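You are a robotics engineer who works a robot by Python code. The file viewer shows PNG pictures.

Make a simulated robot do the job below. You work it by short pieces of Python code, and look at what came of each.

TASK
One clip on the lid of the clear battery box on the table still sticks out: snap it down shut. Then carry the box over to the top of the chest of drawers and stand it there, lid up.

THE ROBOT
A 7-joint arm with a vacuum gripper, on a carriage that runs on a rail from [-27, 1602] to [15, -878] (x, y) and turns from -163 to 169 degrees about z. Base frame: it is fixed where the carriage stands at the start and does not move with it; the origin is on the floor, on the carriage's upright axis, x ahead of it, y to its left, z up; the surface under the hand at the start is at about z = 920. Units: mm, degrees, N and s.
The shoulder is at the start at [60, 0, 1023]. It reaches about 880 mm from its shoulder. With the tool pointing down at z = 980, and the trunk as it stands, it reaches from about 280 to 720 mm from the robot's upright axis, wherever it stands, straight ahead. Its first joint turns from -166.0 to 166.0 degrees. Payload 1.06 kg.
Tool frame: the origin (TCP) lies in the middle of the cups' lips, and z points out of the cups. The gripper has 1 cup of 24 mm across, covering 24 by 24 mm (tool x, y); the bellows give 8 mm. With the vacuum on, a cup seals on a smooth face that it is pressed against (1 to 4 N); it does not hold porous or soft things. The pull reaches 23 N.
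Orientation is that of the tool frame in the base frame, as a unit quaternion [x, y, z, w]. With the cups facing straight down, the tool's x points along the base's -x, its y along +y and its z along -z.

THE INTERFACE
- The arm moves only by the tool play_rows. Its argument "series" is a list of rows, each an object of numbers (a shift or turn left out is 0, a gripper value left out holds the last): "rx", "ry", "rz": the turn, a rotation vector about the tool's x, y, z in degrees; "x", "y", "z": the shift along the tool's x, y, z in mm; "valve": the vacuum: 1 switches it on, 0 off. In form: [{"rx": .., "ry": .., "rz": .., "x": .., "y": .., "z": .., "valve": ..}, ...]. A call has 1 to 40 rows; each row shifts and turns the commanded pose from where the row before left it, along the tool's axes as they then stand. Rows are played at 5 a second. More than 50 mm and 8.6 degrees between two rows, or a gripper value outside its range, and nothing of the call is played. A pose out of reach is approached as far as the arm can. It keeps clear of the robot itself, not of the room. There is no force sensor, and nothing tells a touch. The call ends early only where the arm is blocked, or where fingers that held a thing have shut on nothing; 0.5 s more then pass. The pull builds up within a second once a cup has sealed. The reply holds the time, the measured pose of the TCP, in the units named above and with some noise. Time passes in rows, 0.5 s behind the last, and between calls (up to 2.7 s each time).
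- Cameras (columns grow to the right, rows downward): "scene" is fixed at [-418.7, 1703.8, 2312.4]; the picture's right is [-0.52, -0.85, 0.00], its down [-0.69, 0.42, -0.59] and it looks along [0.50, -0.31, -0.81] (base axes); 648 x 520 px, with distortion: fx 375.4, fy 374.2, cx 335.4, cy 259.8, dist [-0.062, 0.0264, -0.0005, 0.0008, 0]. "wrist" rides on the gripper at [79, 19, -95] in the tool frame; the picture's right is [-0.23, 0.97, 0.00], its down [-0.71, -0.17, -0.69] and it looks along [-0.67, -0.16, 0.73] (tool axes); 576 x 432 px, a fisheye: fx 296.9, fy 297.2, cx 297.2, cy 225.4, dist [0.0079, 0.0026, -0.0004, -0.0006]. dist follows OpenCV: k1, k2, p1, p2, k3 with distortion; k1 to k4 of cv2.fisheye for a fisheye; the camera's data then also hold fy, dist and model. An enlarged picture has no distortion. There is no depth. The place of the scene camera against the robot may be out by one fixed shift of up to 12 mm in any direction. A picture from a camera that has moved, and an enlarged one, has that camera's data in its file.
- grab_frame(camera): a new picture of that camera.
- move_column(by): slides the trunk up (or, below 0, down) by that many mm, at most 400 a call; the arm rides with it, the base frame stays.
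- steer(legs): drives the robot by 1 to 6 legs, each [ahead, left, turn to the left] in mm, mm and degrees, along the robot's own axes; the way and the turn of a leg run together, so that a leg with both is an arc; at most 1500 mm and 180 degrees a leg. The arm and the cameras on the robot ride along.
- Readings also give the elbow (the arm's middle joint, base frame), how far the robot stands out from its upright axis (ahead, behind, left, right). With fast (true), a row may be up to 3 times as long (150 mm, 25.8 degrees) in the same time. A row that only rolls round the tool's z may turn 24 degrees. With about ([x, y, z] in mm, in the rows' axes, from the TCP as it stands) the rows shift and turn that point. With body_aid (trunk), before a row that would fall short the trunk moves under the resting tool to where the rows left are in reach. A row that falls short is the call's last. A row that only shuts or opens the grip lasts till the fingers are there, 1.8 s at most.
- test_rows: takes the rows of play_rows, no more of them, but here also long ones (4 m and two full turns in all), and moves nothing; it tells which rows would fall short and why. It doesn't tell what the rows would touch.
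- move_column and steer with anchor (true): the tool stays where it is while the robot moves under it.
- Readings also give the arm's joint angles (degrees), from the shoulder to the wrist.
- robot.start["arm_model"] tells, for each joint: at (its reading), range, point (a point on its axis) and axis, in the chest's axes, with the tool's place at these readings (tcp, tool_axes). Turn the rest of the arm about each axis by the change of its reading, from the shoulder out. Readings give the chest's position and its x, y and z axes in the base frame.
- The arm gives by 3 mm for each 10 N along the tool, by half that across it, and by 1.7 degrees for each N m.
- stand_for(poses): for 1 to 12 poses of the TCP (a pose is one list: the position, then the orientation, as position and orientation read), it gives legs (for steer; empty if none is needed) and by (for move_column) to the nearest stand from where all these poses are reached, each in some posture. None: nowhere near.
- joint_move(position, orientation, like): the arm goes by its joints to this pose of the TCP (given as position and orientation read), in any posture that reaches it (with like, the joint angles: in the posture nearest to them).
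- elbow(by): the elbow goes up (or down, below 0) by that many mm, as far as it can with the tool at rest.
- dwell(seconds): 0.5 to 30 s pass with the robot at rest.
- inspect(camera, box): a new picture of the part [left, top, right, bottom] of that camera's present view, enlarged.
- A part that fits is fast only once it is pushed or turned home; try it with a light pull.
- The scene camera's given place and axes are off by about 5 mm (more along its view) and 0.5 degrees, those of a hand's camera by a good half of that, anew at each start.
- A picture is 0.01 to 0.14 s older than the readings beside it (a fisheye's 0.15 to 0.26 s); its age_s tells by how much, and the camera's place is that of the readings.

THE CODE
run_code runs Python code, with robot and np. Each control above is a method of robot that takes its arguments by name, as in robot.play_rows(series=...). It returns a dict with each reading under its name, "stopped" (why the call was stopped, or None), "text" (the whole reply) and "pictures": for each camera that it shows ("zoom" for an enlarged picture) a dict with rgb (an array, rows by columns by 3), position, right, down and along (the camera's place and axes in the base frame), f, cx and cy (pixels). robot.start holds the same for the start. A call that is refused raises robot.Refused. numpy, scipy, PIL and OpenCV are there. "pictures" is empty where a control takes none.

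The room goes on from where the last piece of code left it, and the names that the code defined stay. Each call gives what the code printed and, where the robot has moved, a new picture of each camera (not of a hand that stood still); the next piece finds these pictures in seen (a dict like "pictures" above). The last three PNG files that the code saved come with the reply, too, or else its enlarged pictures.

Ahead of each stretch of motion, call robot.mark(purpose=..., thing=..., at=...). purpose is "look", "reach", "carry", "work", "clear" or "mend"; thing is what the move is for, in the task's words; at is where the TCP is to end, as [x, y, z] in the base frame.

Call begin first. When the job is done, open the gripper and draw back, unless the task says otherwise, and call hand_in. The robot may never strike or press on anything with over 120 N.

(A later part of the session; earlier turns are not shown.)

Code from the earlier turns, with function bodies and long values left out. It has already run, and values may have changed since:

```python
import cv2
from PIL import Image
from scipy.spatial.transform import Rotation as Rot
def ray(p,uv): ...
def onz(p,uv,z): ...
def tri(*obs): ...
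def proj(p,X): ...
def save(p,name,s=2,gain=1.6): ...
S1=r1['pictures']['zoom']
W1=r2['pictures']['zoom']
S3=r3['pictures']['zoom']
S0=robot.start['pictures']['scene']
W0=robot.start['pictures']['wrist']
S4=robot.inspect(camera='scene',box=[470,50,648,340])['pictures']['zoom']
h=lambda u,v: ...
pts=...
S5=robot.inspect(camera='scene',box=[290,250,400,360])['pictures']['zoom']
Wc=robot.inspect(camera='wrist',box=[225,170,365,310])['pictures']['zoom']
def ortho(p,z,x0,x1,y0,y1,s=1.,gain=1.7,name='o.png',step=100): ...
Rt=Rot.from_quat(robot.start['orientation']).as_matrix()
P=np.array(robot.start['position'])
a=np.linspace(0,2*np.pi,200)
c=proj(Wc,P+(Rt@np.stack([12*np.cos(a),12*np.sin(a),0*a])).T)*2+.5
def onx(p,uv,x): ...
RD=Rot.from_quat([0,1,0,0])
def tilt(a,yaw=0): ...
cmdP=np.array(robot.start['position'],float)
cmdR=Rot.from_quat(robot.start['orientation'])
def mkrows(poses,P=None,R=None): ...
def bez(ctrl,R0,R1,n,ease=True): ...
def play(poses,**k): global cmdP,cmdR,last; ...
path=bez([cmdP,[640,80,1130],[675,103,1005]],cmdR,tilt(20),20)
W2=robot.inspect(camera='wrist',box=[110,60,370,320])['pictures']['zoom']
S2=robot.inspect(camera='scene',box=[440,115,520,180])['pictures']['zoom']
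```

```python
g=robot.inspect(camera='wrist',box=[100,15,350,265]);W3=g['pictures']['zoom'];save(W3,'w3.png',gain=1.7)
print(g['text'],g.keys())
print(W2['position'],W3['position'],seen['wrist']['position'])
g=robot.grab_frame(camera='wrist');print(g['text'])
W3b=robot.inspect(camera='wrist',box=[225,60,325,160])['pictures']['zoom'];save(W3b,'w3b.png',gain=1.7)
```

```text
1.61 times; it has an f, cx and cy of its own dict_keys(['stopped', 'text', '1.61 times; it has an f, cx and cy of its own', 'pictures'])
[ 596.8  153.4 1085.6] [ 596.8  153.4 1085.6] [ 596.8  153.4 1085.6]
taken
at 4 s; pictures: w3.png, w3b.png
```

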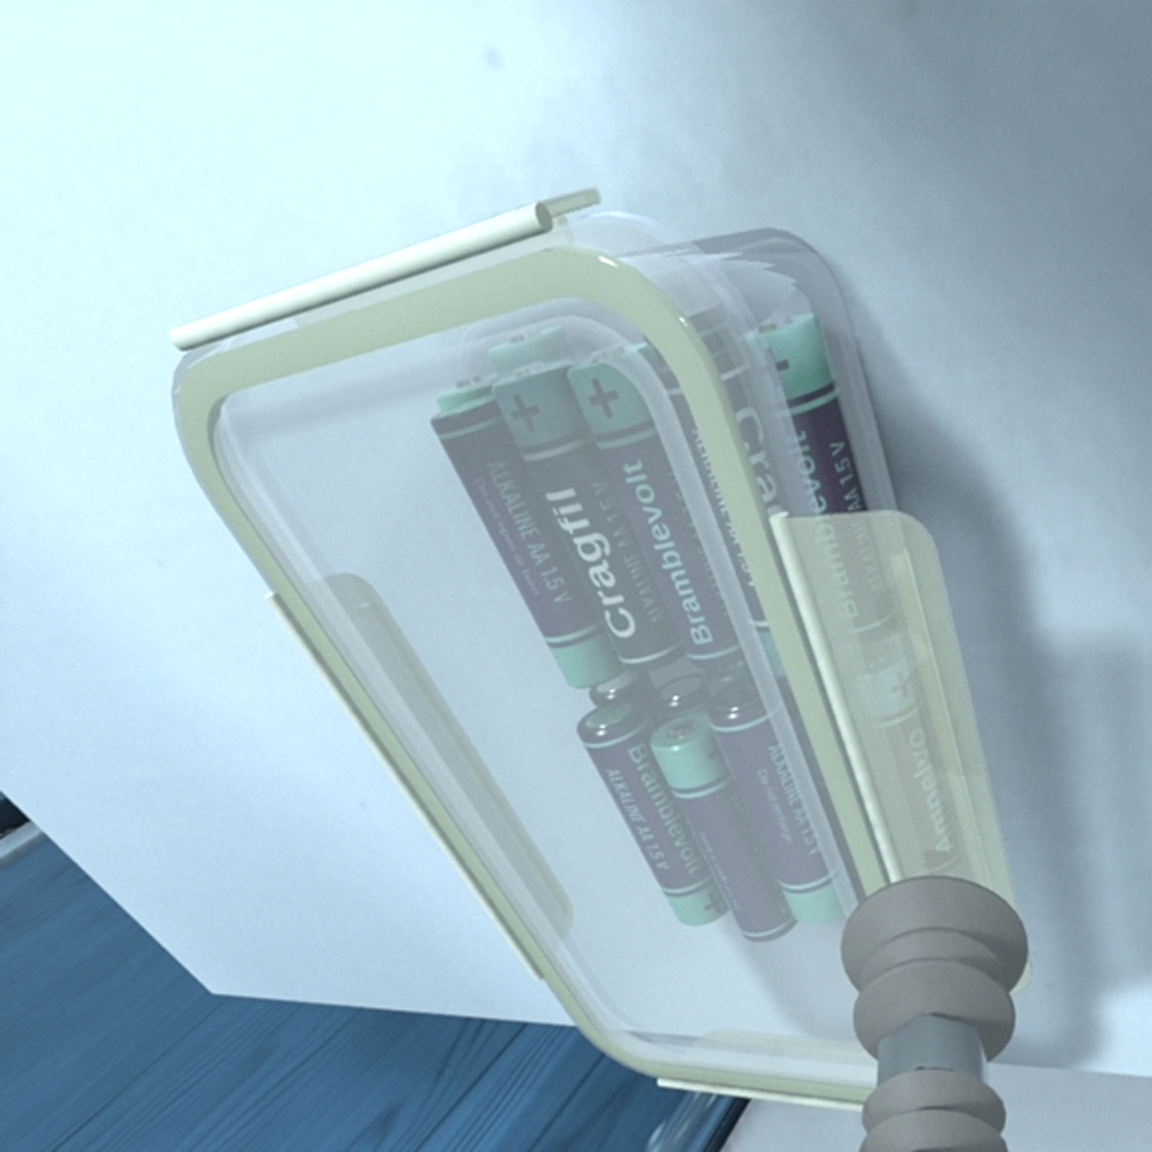

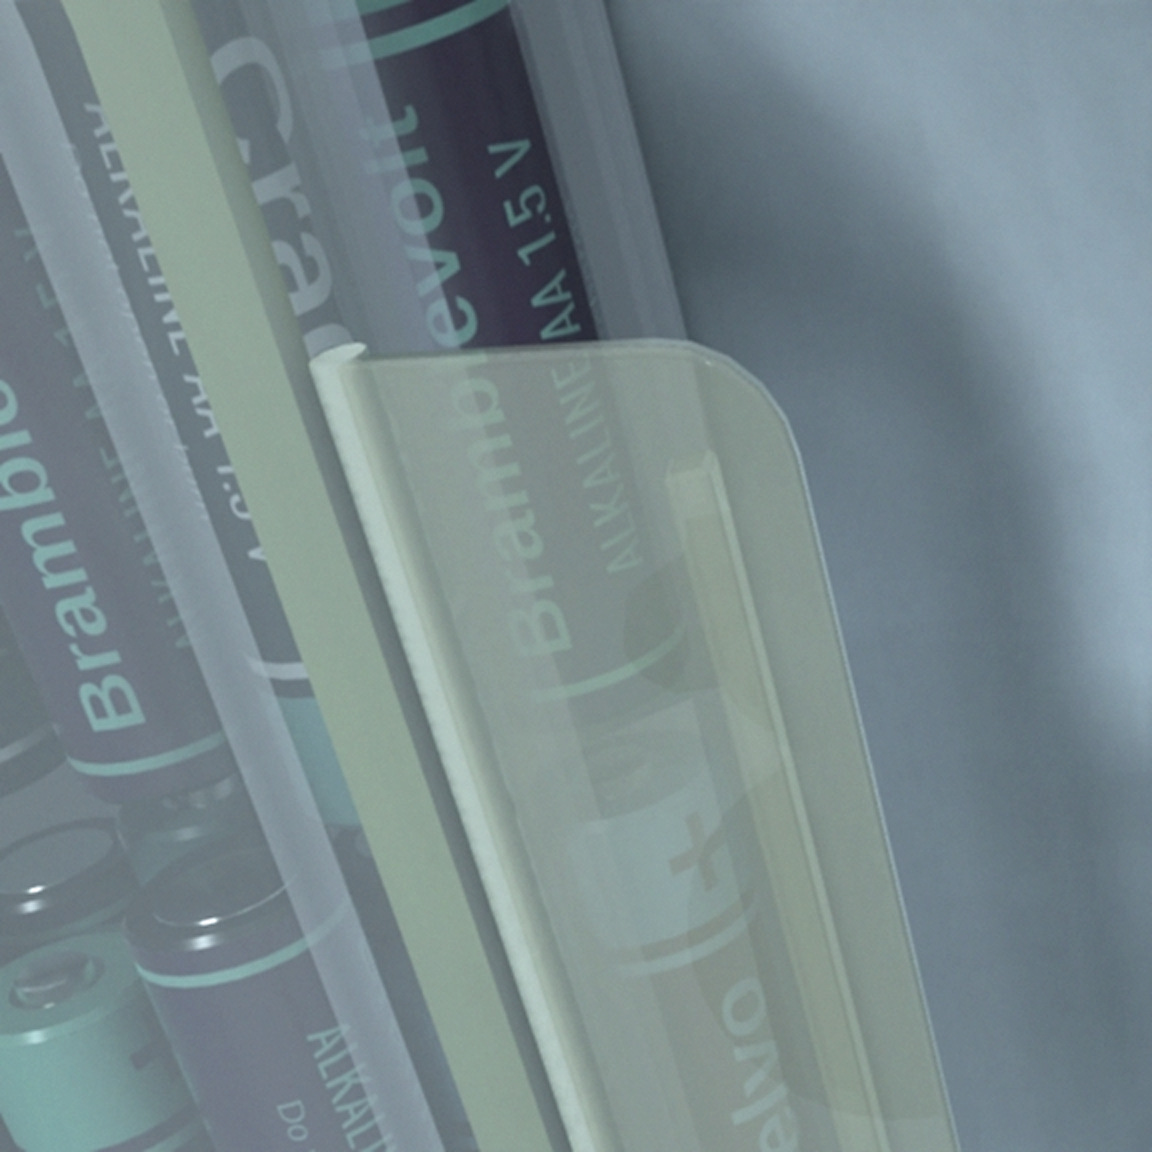

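```python
from scipy.optimize import least_squares
def corr(p,e):
    A=np.stack([p['right'],p['down'],p['along']],1)
    B=A@Rot.from_rotvec(np.radians(e[3:6])).as_matrix()
    q=dict(p);q['position']=p['position']+A@e[:3];q['right'],q['down'],q['along']=B.T
    return q
def boxpts(b):
    cx,cy,z,yaw,a,bb,la,lb=b
    L={'near-y':(-a,-lb),'near+y':(-a,lb),'far-y':(a,-lb),'far+y':(a,lb),'open-x':(-la,bb),'open+x':(la,bb),'opp-x':(-la,-bb),'opp+x':(la,-bb)}
    R=Rot.from_euler('z',yaw,degrees=True)
    return {k:R.apply([*v,0])+[cx,cy,z] for k,v in L.items()}
o3={'near-y':(175,339),'near+y':(543,217),'far-y':(658,1083),'open-x':(779,516),'opp-x':(271,596),'opp+x':(540,978)}
P1=np.array(last['position']);R1=Rot.from_quat(last['orientation']).as_matrix()
ring=np.stack([12*np.cos(a),12*np.sin(a),0*a])
pj=lambda p,X:proj(p,X)*2+.5
def res(v):
    ew,es,b,C,C2=v[:6],v[6:12],v[12:20],v[20:23],v[23:26]
    B=boxpts(b);r=[]
    w1,w3,s1=corr(W1,ew+v[26:32]),corr(W3,ew),corr(S1,es)
    for k in B:
        r+=list((pj(w1,B[k])[0]-pts[k][0])/2);r+=list((pj(s1,B[k])[0]-pts[k][1])/2)
        if k in o3: r+=list((pj(w3,B[k])[0]-o3[k])/1.5)
    r+=list((pj(w3,C)[0]-(213,993))/1.5)+list((pj(s1,C)[0]-(1012,135))/2)
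    r+=list((proj(corr(W0,ew+v[26:32]),C2)[0]-(219,40))/1)+list((pj(corr(S4,es),C2)[0]-(903,424))/2)+[(C[2]-C2[2])/.3,(C[2]-920)/5]
    c=pj(corr(Wc,ew),P+(Rt@ring).T);r+=[(c[:,0].min()-346)/3,(c[:,0].max()-805)/3,(c[:,1].min()-145)/3]
    c=pj(s1,P1+(R1@ring).T);r+=[(c[:,0].min()-502)/1.5,(c[:,0].max()-571)/1.5,(c[:,1].max()-491)/1.5]
    r+=list(ew[:3]/2.5)+list(ew[3:]/.25)+list(es[:3]/8)+list(es[3:]/.5)+list(v[26:29]/.4)+list(v[29:32]/.08)
    return np.array(r)
v0=np.r_[np.zeros(12),680,30,972,0,80,51,45,34,820,-325,920,316,-331,920,np.zeros(6)]
sol=least_squares(res,v0);v=sol.x;sd=np.sqrt(np.diag(np.linalg.inv(sol.jac.T@sol.jac)))
np.set_printoptions(suppress=True,precision=2,linewidth=150)
print(v,sd,sol.fun,sep='\n')
ew,es,bx=v[:6],v[6:12],v[12:20];B=boxpts(bx);print(B)
# flap
def flap(b,th,L,s):
    cx,cy,z,yaw,a_,bb,la,lb=b
    return Rot.from_euler('z',yaw,degrees=True).apply([s,bb+L*np.cos(np.radians(th)),-L*np.sin(np.radians(th))])+[cx,cy,z]
def dline(p,A,Bq,uv):
    u,w=pj(p,[A,Bq]);d=(w-u)/np.linalg.norm(w-u);e=np.array(uv)-u;return d[0]*e[1]-d[1]*e[0]
def rf(x):
    A,Bq=flap(bx,x[0],x[1],-40),flap(bx,x[0],x[1],40)
    return [dline(corr(W3b,ew),A,Bq,(815,520))/3,dline(corr(W3b,ew),A,Bq,(957,1140))/3,dline(corr(W1,ew+v[26:32]),A,Bq,(816,470)),dline(corr(W1,ew+v[26:32]),A,Bq,(702,678))]
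s=least_squares(rf,[10,19]);print(s.x,s.fun)
```

```text
[   1.21    1.6    -3.47    0.4    -0.02   -0.01   12.31    0.9     2.15   -0.21    0.03    0.07  672.8    31.59  973.49   -0.13   79.43   51.3
   45.11   34.31  802.74 -318.33  918.75  306.27 -331.53  918.71    0.11   -0.04    0.02    0.01    0.05    0.  ]
[0.22 0.3  0.9  0.11 0.09 0.11 5.57 5.65 6.41 0.15 0.15 0.17 0.54 0.51 0.71 0.13 0.22 0.16 0.17 0.14 2.07 4.02 1.98 1.49 1.54 1.99 0.39 0.39 0.39
 0.07 0.07 0.07]
[-0.84 -0.73 -1.22 -0.13  1.08  0.3  -0.05  0.07 -1.94  0.61 -0.26 -0.74  0.13 -0.34 -1.65  0.13  0.16 -0.22  0.45 -0.24 -1.36  0.13 -0.13  0.56
 -2.12 -0.26 -1.85  0.78  0.38  0.49 -1.57  1.14  0.49  0.98 -0.94  0.28 -1.11 -1.24 -0.16 -1.03  0.25 -0.92 -1.57  0.26  0.46  0.03  0.52  0.09
  0.53 -0.04  1.32 -1.37  0.13 -0.25  4.29 -2.14  0.62  3.16  4.16 -0.54  0.49  0.64 -1.39  1.59 -0.08 -0.04  1.54  0.11  0.27 -0.41  0.06  0.15
  0.27 -0.1   0.06  0.16  0.65  0.02]
{'near-y': array([593.3 ,  -2.55, 973.49]), 'near+y': array([593.45,  66.08, 973.49]), 'far-y': array([752.16,  -2.9 , 973.49]), 'far+y': array([752.31,  65.73, 973.49]), 'open-x': array([627.81,  82.99, 973.49]), 'open+x': array([718.02,  82.79, 973.49]), 'opp-x': array([627.58, -19.61, 973.49]), 'opp+x': array([717.8 , -19.81, 973.49])}
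[13.9  19.42] [ 0.08 -0.1  -1.51  1.67]
at 4 s; pictures: none, as the robot has not moved
```

```python
yh,zh,xc=82.9,973.5,674
def E(d,s): return ([xc,yh+d+11.3,zh-s-4.1],tilt(20))
robot.mark(purpose='work',thing='the open clip on the lid of the battery box: snap it down shut',at=E(4.5,13)[0])
play([E(9.3,-30),E(10,-21),E(10.5,-12),E(10.5,-5),E(10.5,0),E(10,3.5),E(9,6.5),E(7.7,9),E(6.2,11.2),E(4.5,13)])
def look(tag):
    global Wl,Sl
    Wl=robot.inspect(camera='wrist',box=[170,50,400,280])['pictures']['zoom'];save(Wl,f'w{tag}.png',gain=1.8)
    Sl=robot.inspect(camera='scene',box=[440,115,520,180])['pictures']['zoom'];save(Sl,f's{tag}.png',gain=1.8)
    print({k:pj(corr(Wl,ew),X)[0].round() for k,X in B.items()})
look('6')
```

```text
t: 7.0
position: [672.4, 97.7, 957.8]
orientation: [0.0, 0.985, -0.172, -0.001]
joint angles: [-7.3, 54.6, 17.8, 50.2, -33.3, 84.7, 24.2]
elbow: [346.2, 47.5, 1188.1]
joints allow a turn about the tool's z of: [160.0, -200.0]
trunk travel left (down, up): [-430.0, 160.0]
robot x, y, heading: [2.9, -2.0, 0.1]
stands out: [724.0, 223.0, 1814.0, 1090.0]
chest position: [-0.6, -0.1, 1023.7]
chest axes: [[1.0, 0.0, 0.0], [0.0, 1.0, 0.0001], [0.0, -0.0001, 1.0]]
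cmd [674.   98.7 956.4] err [-1.6 -1.   1.4] [-0.19  0.11 -0.02]
{'near-y': array([-761.,  192.]), 'near+y': array([-243.,   16.]), 'far-y': array([ 168., 1223.]), 'far+y': array([ 526., 1305.]), 'open-x': array([229., 516.]), 'open+x': array([ 564., 1194.]), 'opp-x': array([-519.,  567.]), 'opp+x': array([ -23., 1084.])}
at 7 s; pictures: scene, wrist, w6.png, s6.png
```

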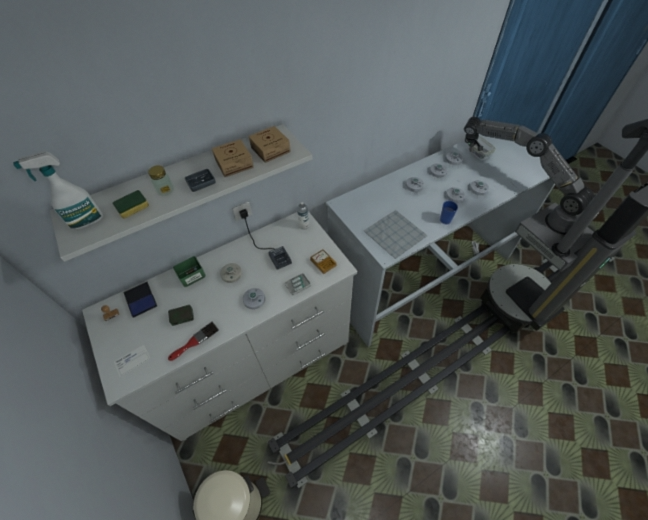

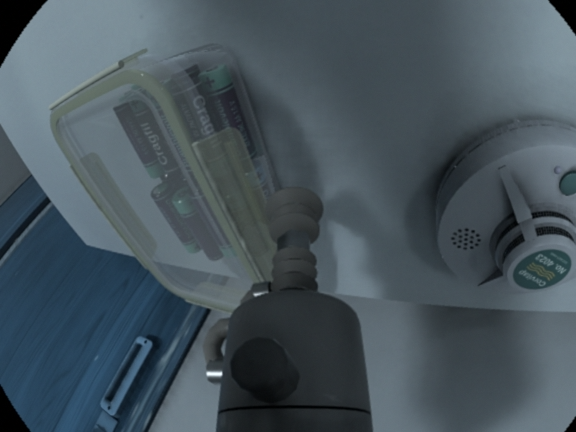

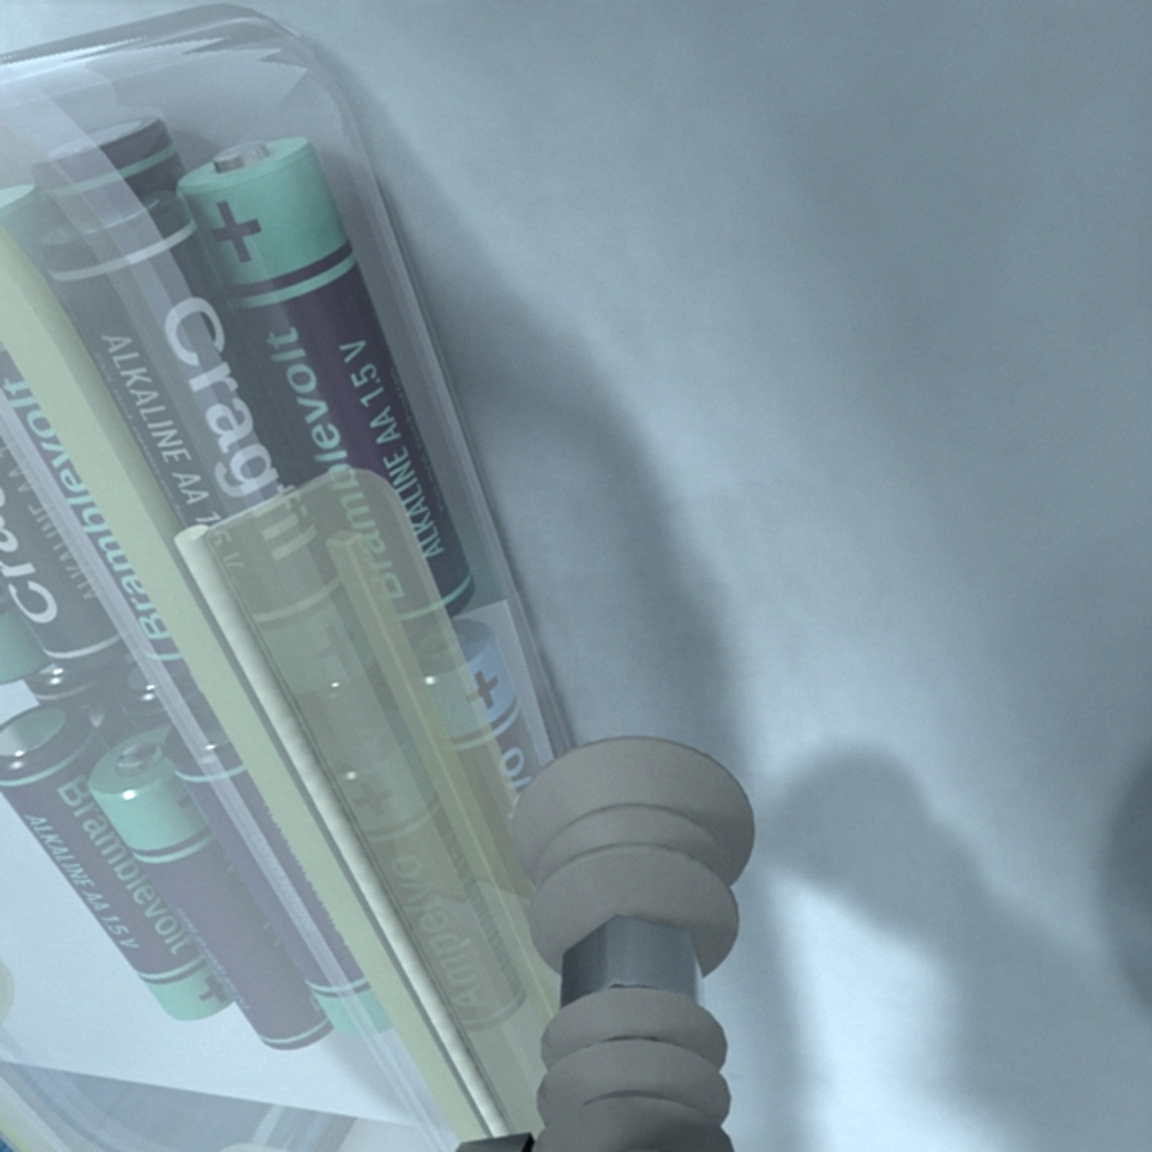

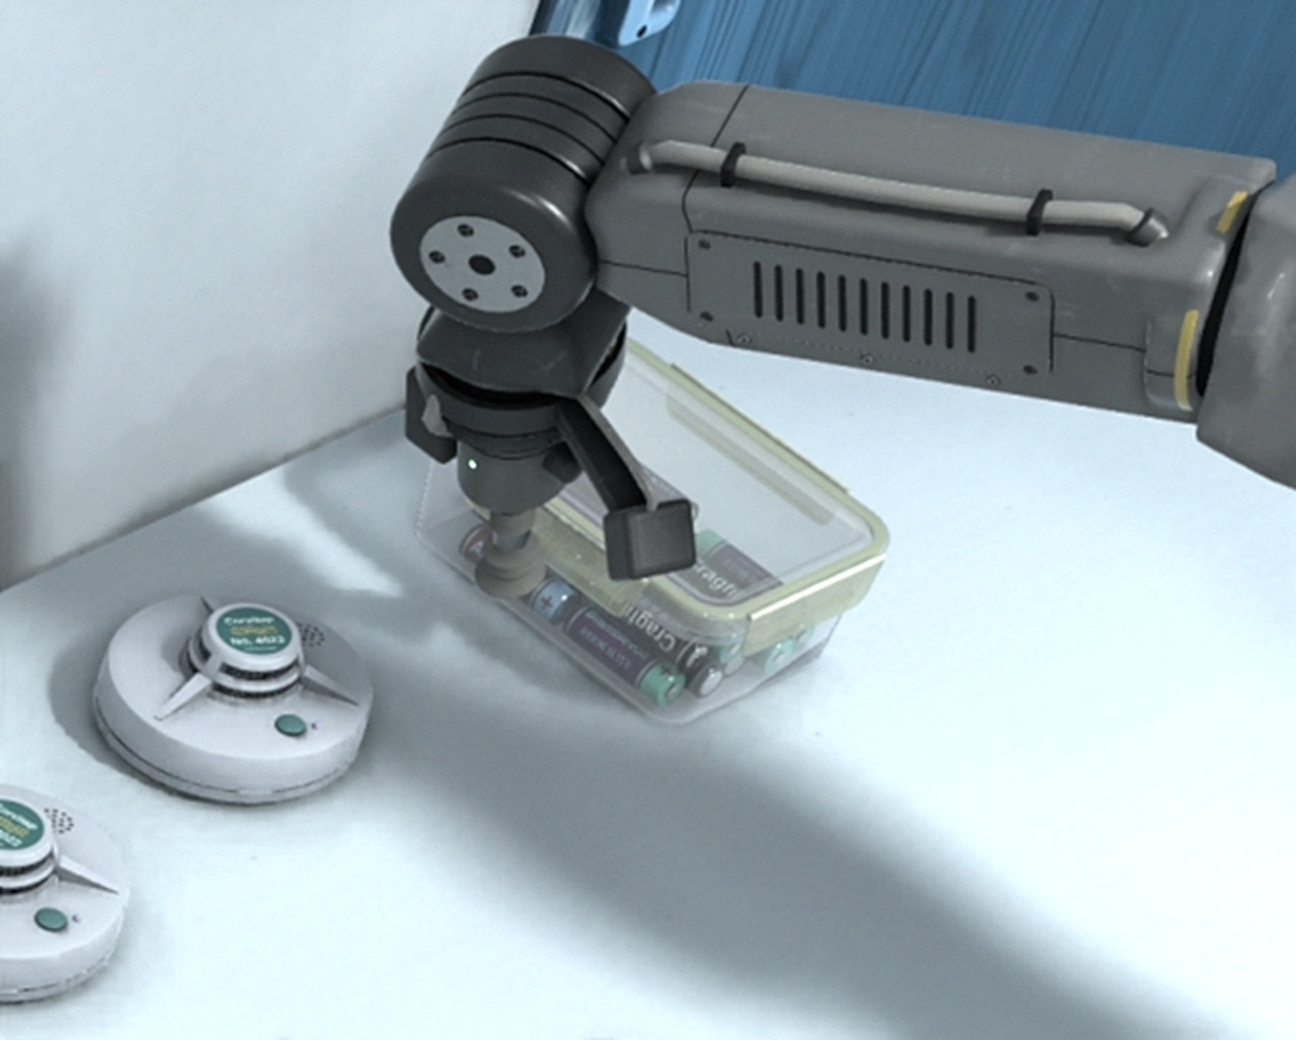

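```python
W6=Wl;S6=Sl;P6=np.array(last['position']);R6=Rot.from_quat(last['orientation']).as_matrix()
W6a=robot.inspect(camera='wrist',box=[40,35,260,255])['pictures']['zoom'];save(W6a,'w6a.png',gain=1.9)
W6b=robot.inspect(camera='wrist',box=[180,110,280,210])['pictures']['zoom'];save(W6b,'w6b.png',gain=2.2)
S6b=robot.inspect(camera='scene',box=[460,135,500,167])['pictures']['zoom'];save(S6b,'s6b.png',gain=2.2)
print(W6['position'],W6a['position'],W6['age_s'],W6a['age_s'])
print({k:pj(corr(W6a,ew),X)[0].round() for k,X in B.items()})
print(pj(corr(W6b,ew),B['open-x']))
```

```text
[ 595.7  147.1 1038.4] [ 595.7  147.1 1038.4] 0.21 0.21
{'near-y': array([276., 490.]), 'near+y': array([639., 366.]), 'far-y': array([ 927., 1213.]), 'far+y': array([1178., 1270.]), 'open-x': array([970., 717.]), 'open+x': array([1205., 1192.]), 'opp-x': array([445., 752.]), 'opp+x': array([ 793., 1115.])}
[[310.44 375.35]]
at 7 s; pictures: w6a.png, w6b.png, s6b.png
```

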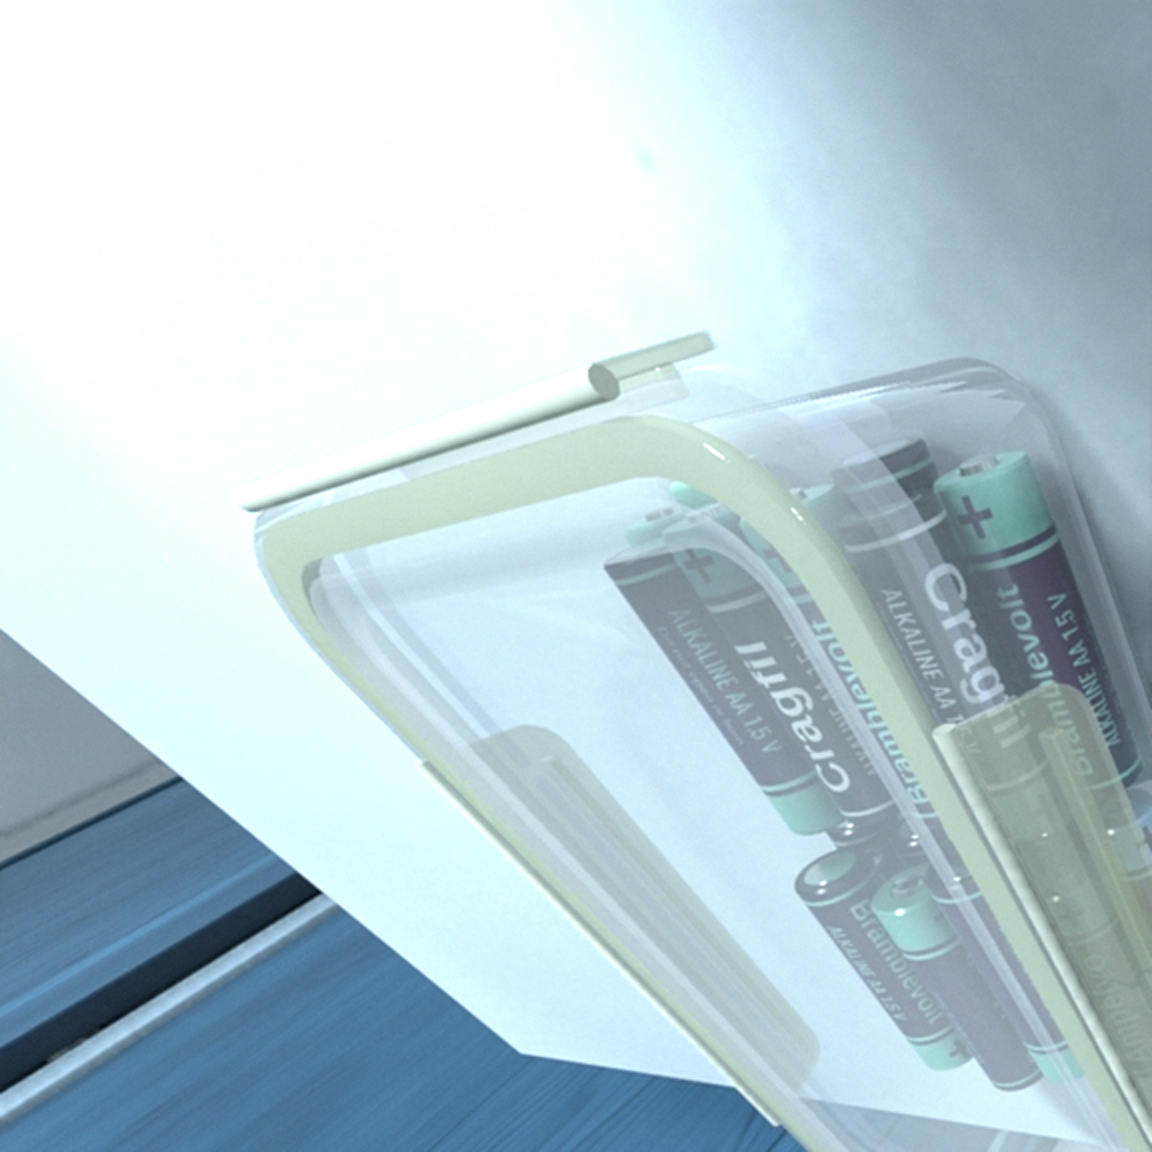

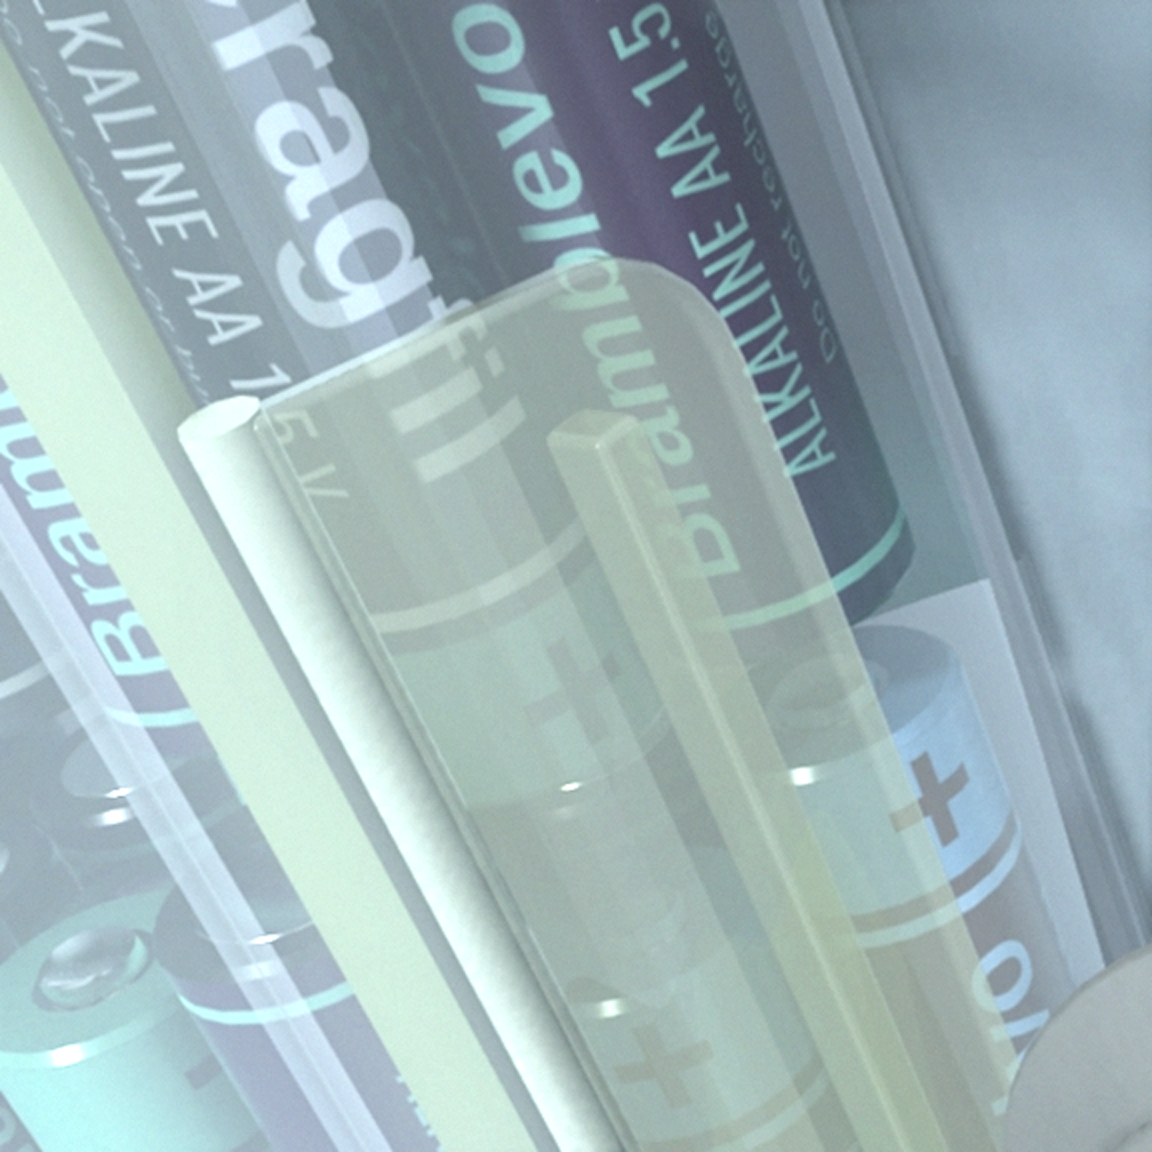

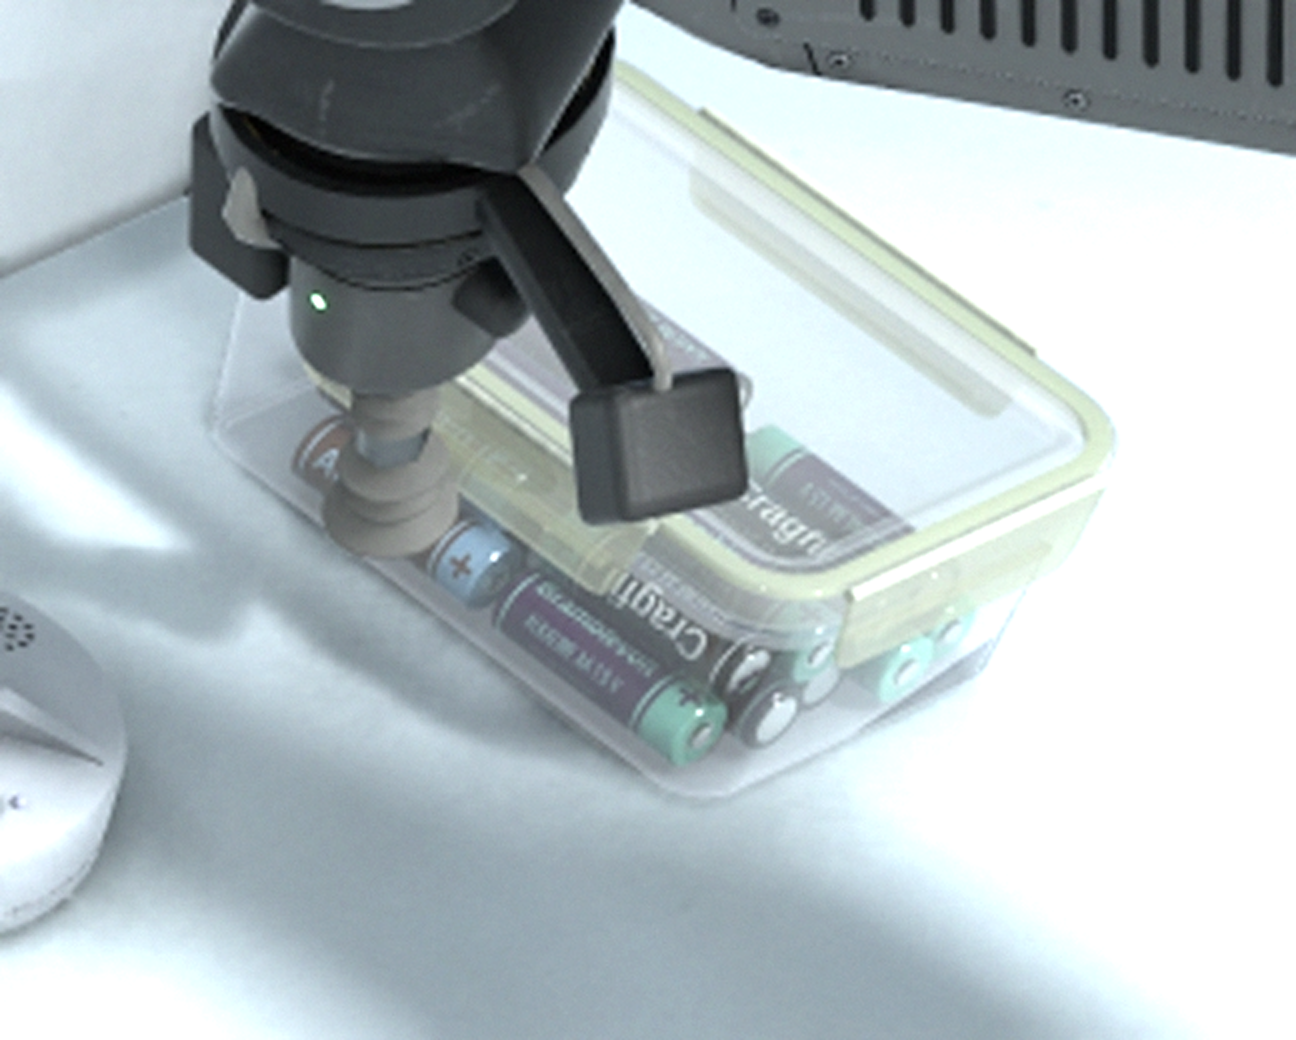

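```python
o6={'near-y':(242,498),'near+y':(603,382),'open-x':(946,731),'opp-x':(424,764),'opp+x':(778,1123)}
def res2(v):
    ew,es,b,C,C2=v[:6],v[6:12],v[12:20],v[20:23],v[23:26]
    n1,n3,n6=v[26:32],v[32:38],v[38:44]
    B=boxpts(b);r=[]
    w1,w3,w6,s1=corr(W1,ew+n1),corr(W3,ew+n3),corr(W6a,ew+n6),corr(S1,es)
    for k in B:
        r+=list((pj(w1,B[k])[0]-pts[k][0])/2);r+=list((pj(s1,B[k])[0]-pts[k][1])/2)
        if k in o3: r+=list((pj(w3,B[k])[0]-o3[k])/1.5)
        if k in o6: r+=list((pj(w6,B[k])[0]-o6[k])/1.5)
    r+=list((pj(w3,C)[0]-(213,993))/1.5)+list((pj(s1,C)[0]-(1012,135))/2)+list((pj(w6,C)[0]-(521,1052))/1.5)
    r+=list((proj(corr(W0,ew+n1),C2)[0]-(219,40))/1)+list((pj(corr(S4,es),C2)[0]-(903,424))/2)+[(C[2]-C2[2])/.3,(C[2]-920)/5]
    c=pj(corr(Wc,ew),P+(Rt@ring).T);r+=[(c[:,0].min()-346)/3,(c[:,0].max()-805)/3,(c[:,1].min()-145)/3]
    r+=list(ew[:3]/2.5)+list(ew[3:]/.25)+list(es[:3]/8)+list(es[3:]/.5)
    for n in (n1,n3,n6): r+=list(n[:3]/1)+list(n[3:]/.15)
    return np.array(r)
sol=least_squares(res2,np.r_[v[:32],np.zeros(12)]);v2=sol.x
print(v2,sol.fun,sep='\n')
ew,es,bx=v2[:6],v2[6:12],v2[12:20];B=boxpts(bx);n6=v2[38:44]
def cupworld(pc):  # cup centre from a corrected wrist camera
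    c0=corr(Wc,ew);A0=np.stack([c0['right'],c0['down'],c0['along']],1)
    A=np.stack([pc['right'],pc['down'],pc['along']],1)
    return pc['position']+A@(A0.T@(P-c0['position']))
cw=cupworld(corr(W6a,ew+n6));H=(B['open-x']+B['open+x'])/2
print('cup',cw,'hinge',H,'edge rel',cw+[0,-11.3,4.1]-H)
print('cup3',cupworld(corr(W3,ew+v2[32:38])))
wb=corr(W6b,ew+n6)
for th in (40,50,60,70,80,90):
    A,Bq=flap(bx,th,19.4,-40),flap(bx,th,19.4,40)
    print(th,dline(wb,A,Bq,(745,370)),dline(wb,A,Bq,(1020,1050)),pj(wb,flap(bx,th,13,-bx[6])))
```

```text
[   1.06    0.59    1.26    0.17    0.11    0.1    -2.5     0.53    3.76   -0.23    0.34    0.07  675.74   29.37  971.44   -0.12   79.45   51.21
   45.07   34.19  807.27 -324.41  915.14  309.5  -332.7   915.12   -0.28   -0.03    0.4     0.06   -0.06    0.01   -1.23    0.95   -0.55    0.04
   -0.04    0.03    1.28   -0.69   -0.07   -0.04    0.12   -0.01]
[-0.7  -0.56 -0.37 -0.14  0.68  0.25  0.7   0.96  0.08 -0.01 -0.28  0.29  0.01 -0.8   0.41 -1.03  0.04 -0.34 -0.72  0.21  1.46 -0.23  0.14 -0.39
  0.32 -0.1   0.03  0.51 -0.38 -0.63 -0.6   1.34 -0.48  0.99  0.3   0.26  0.26  0.89  0.34  1.33 -0.22  0.3  -0.9  -0.65 -1.43 -1.1  -0.35 -0.93
  1.11 -0.78 -0.64  0.4   1.08 -0.12  0.02 -0.29  0.29  0.17  0.14  0.52  0.08 -0.19  0.11 -0.86  0.06 -0.97  0.39 -0.33 -0.02  0.42  0.23  0.51
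  0.7   0.42  0.4  -0.31  0.07  0.47 -0.45  0.68  0.15 -0.28 -0.03  0.4   0.42 -0.42  0.06 -1.23  0.95 -0.55  0.26 -0.28  0.22  1.28 -0.69 -0.07
 -0.29  0.82 -0.04]
cup [673.85  98.81 954.61] hinge [675.85  80.58 971.44] edge rel [ -2.     6.93 -12.74]
cup3 [ 675.14  103.05 1004.05]
40 133.13764586491456 103.21342822278379 [[630.12 273.53]]
50 114.01950558819205 87.22552873823952 [[611.93 251.94]]
60 79.30119464620536 58.19207596076373 [[583.17 236.21]]
70 31.1780231230142 17.94951375934437 [[545.08 226.45]]
80 -28.264748899836007 -31.757665940610536 [[499.02 222.66]]
90 -97.0883502446851 -89.30748616987478 [[446.36 224.7 ]]
at 7 s; pictures: none, as the robot has not moved
```

```python
p0=cmdP.copy()
robot.mark(purpose='work',thing='the open clip on the lid of the battery box: snap it down shut',at=list(p0+[0,-6,-2.5]))
play([(p0+[0,-2,-1.3],tilt(20)),(p0+[0,-4,-2.1],tilt(20)),(p0+[0,-6,-2.5],tilt(20))])
W7a=robot.inspect(camera='wrist',box=[40,35,260,255])['pictures']['zoom'];save(W7a,'w7a.png',gain=1.6)
W7b=robot.inspect(camera='wrist',box=[180,110,290,220])['pictures']['zoom'];save(W7b,'w7b.png',gain=2.0)
S7=robot.inspect(camera='scene',box=[440,115,520,180])['pictures']['zoom'];save(S7,'s7.png',gain=1.8)
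```

```text
t: 8.0
position: [673.3, 93.1, 953.0]
orientation: [-0.001, 0.985, -0.172, -0.001]
joint angles: [-6.8, 54.4, 17.7, 51.2, -33.3, 84.0, 24.1]
elbow: [343.3, 43.9, 1188.6]
joints allow a turn about the tool's z of: [160.0, -200.0]
trunk travel left (down, up): [-430.0, 160.0]
robot x, y, heading: [2.9, -2.0, 0.1]
stands out: [723.0, 223.0, 1814.0, 1090.0]
chest position: [-0.6, 0.1, 1023.7]
chest axes: [[1.0, 0.0001, 0.0], [-0.0001, 1.0, -0.0001], [0.0, 0.0001, 1.0]]
cmd [674.   92.7 953.9] err [-0.7  0.4 -0.9] [-0.19  0.09 -0.13]
at 8 s; pictures: scene, wrist, w7a.png, w7b.png, s7.png
```

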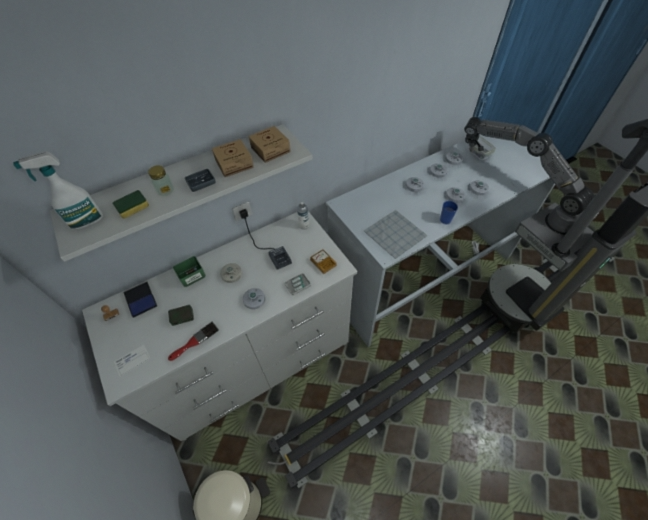

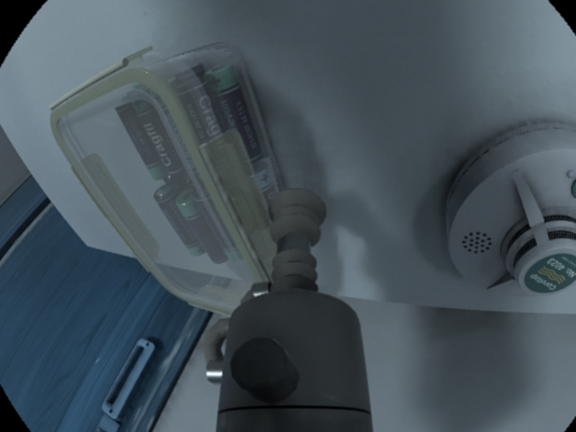

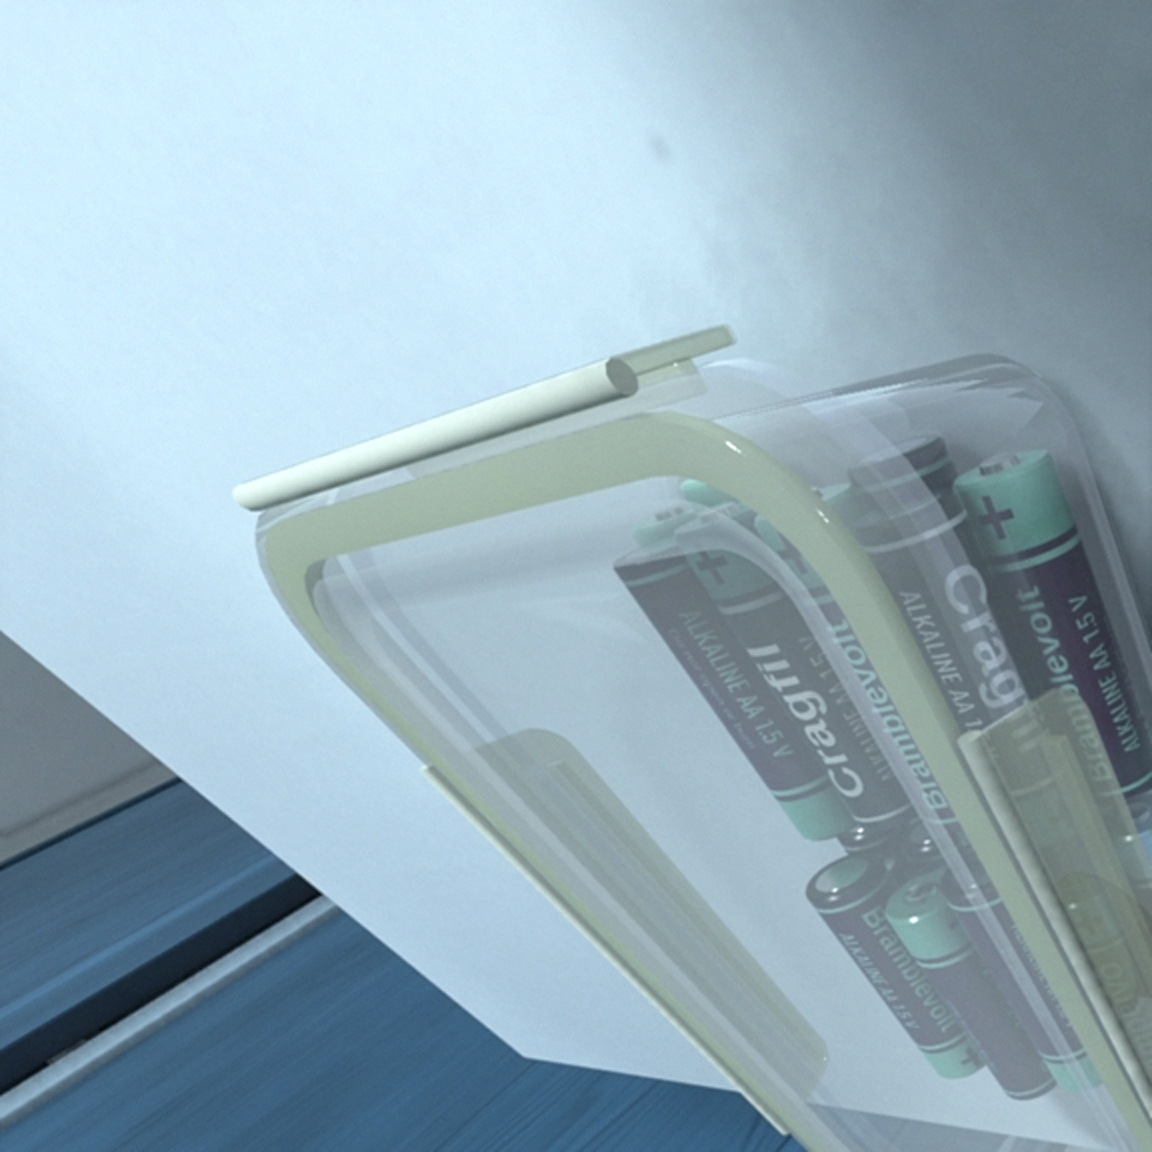

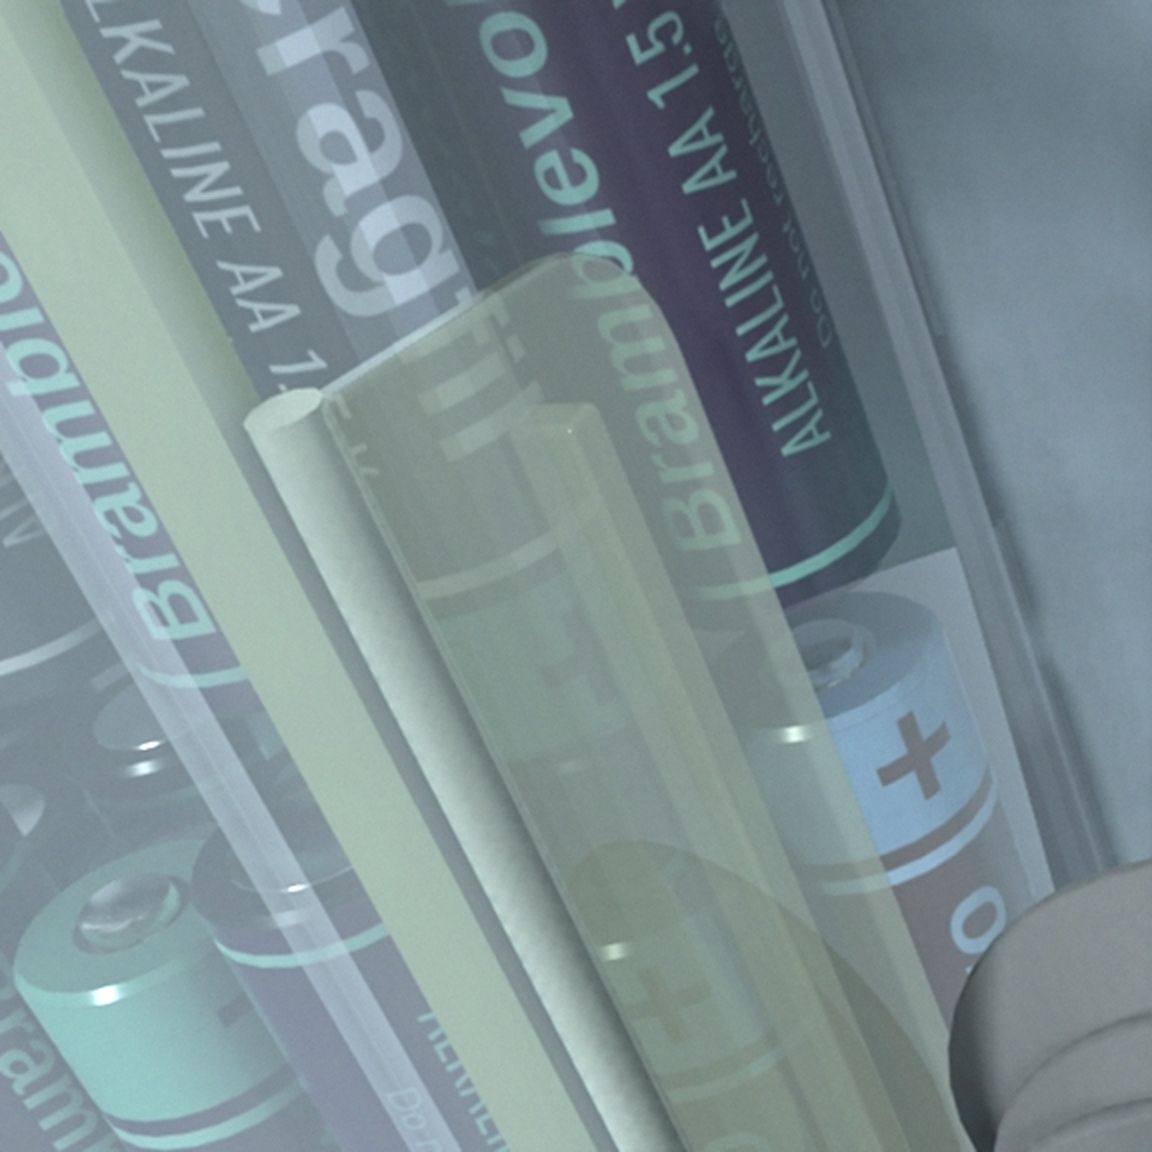

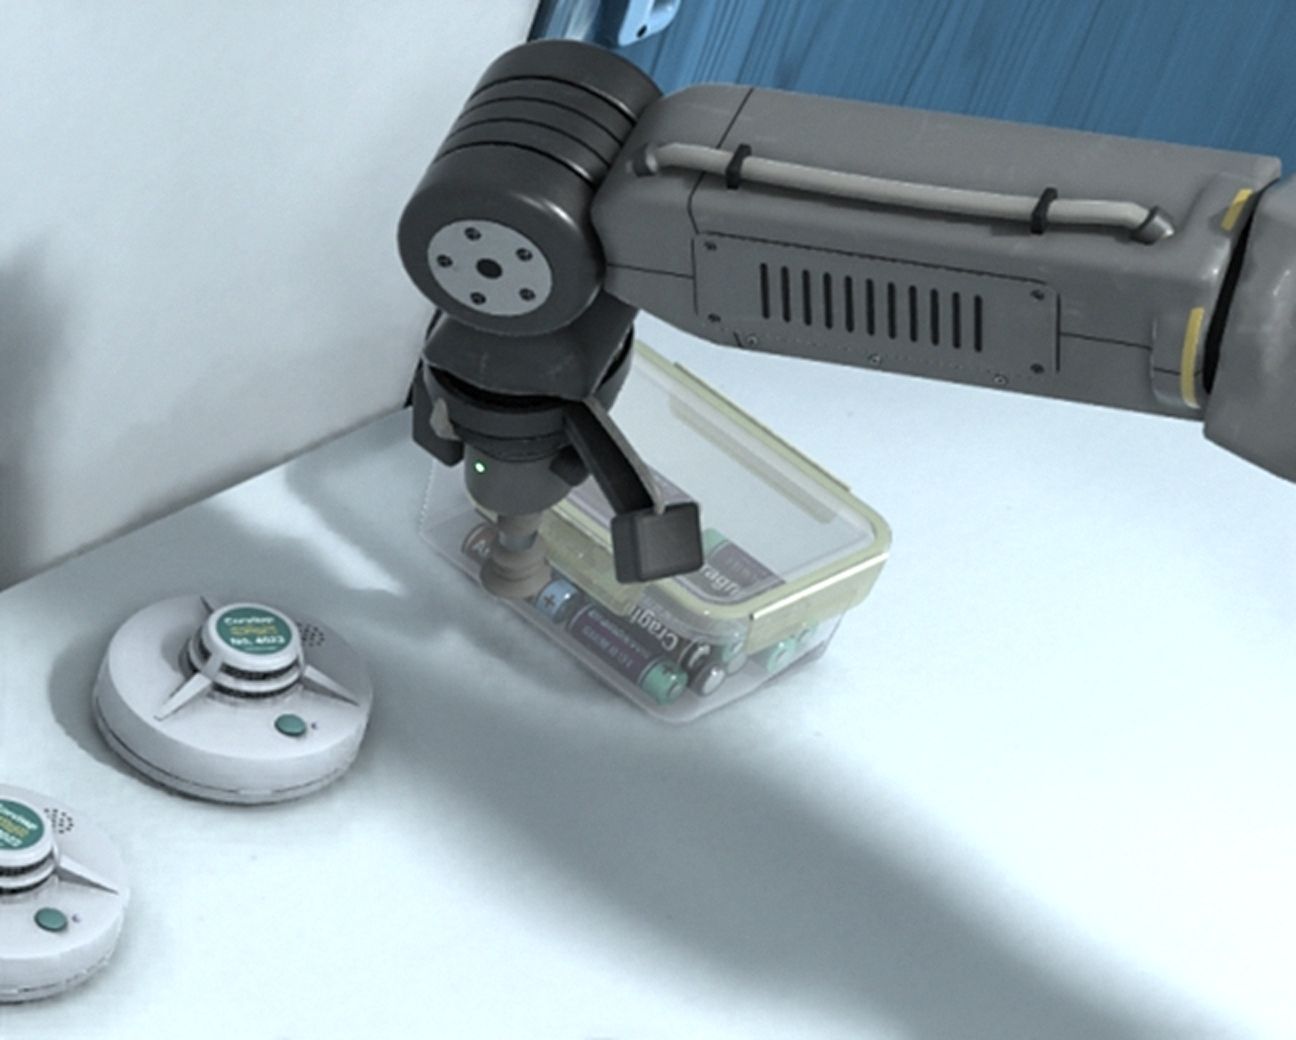

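```python
o7={'near-y':(241,497),'near+y':(622,377),'open-x':(971,735),'opp-x':(426,768),'opp+x':(785,1132)}
def fitbox(p,o,b0=None,ret=False):
    b0=bx if b0 is None else b0
    def rr(x):
        b=np.r_[x[:4],b0[4:]];Bq=boxpts(b);pc=corr(p,ew+np.r_[0,0,0,x[4:7]])
        return np.r_[np.concatenate([pj(pc,Bq[k])[0]-o[k] for k in o])/1.5,x[4:7]/.15]
    s=least_squares(rr,np.r_[b0[:4],0,0,0]);print('fit',s.x,'res',s.fun)
    return np.r_[s.x[:4],b0[4:]],np.r_[0,0,0,s.x[4:7]]
b7,n7=fitbox(W7a,o7)
wb=corr(W7b,ew+n7);wa=corr(W7a,ew+n7)
print(pj(wb,boxpts(b7)['open-x']))
def flap2(b,th,L,s,t=0,side=1):
    cx,cy,z,yaw,a_,bb,la,lb=b;c,sn=np.cos(np.radians(th)),np.sin(np.radians(th))
    return Rot.from_euler('z',yaw,degrees=True).apply([s,side*(bb+L*c+t*sn),-L*sn+t*c])+[cx,cy,z]
for th in (75,80,85,88,90,95):
    A,Bq=flap2(b7,th,19.4,-40,.8),flap2(b7,th,19.4,40,.8)
    A2,B2=flap2(b7,th,19.4,-40,-.8,-1),flap2(b7,th,19.4,40,-.8,-1)
    print(th,round(dline(wb,A,Bq,(680,350)),1),round(dline(wb,A,Bq,(945,1010)),1),'end edge',round(dline(wb,flap2(b7,th,0,-bx[6]),flap2(b7,th,13,-bx[6]),(470,303)),1),'opp',round(dline(wa,A2,B2,(580,755)),1),round(dline(wa,A2,B2,(822,1042)),1))
```

```text
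fit [675.93  29.28 971.03  -0.33   0.09   0.24   0.22] res [ 1.22  0.32 -0.3  -1.45 -0.67  2.35 -0.78 -0.86  1.03 -0.55  0.6   1.59  1.45]
[[285.69 413.99]]
75 90.7 68.8 end edge 16.1 opp -13.2 -8.9
80 61.5 44.6 end edge 25.8 opp -6.8 -4.1
85 30.0 18.6 end edge 36.4 opp -1.2 0.2
88 10.1 2.1 end edge 43.4 opp 1.9 2.5
90 -3.5 -9.1 end edge 48.4 opp 3.7 3.9
95 -38.8 -38.3 end edge 61.9 opp 7.9 7.0
at 8 s; pictures: none, as the robot has not moved
```

```python
robot.mark(purpose='clear',thing='the snapped clip of the battery box',at=[674,88,995])
play(bez([cmdP,[674,104,966],[674,104,986],[674,88,995]],cmdR,tilt(12),6))
W8=robot.inspect(camera='wrist',box=[100,15,350,265])['pictures']['zoom'];save(W8,'w8.png',gain=1.7)
S8=robot.inspect(camera='scene',box=[440,115,520,180])['pictures']['zoom'];save(S8,'s8.png',gain=1.8)
```

```text
t: 9.6
position: [673.6, 88.3, 995.3]
orientation: [-0.002, 0.994, -0.106, 0.001]
joint angles: [-2.9, 51.3, 20.9, 49.2, -27.8, 85.7, 20.0]
elbow: [340.1, 28.4, 1202.9]
joints allow a turn about the tool's z of: [160.0, -200.0]
trunk travel left (down, up): [-430.0, 160.0]
robot x, y, heading: [2.9, -2.0, 0.1]
stands out: [722.0, 223.0, 1814.0, 1090.0]
chest position: [-0.5, 0.0, 1023.7]
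chest axes: [[1.0, 0.0, -0.0001], [0.0, 1.0, 0.0], [0.0001, 0.0, 1.0]]
cmd [674.  88. 995.] err [-0.4  0.3  0.3] [ 0.17 -0.14 -0.22]
at 10 s; pictures: scene, wrist, w8.png, s8.png
```

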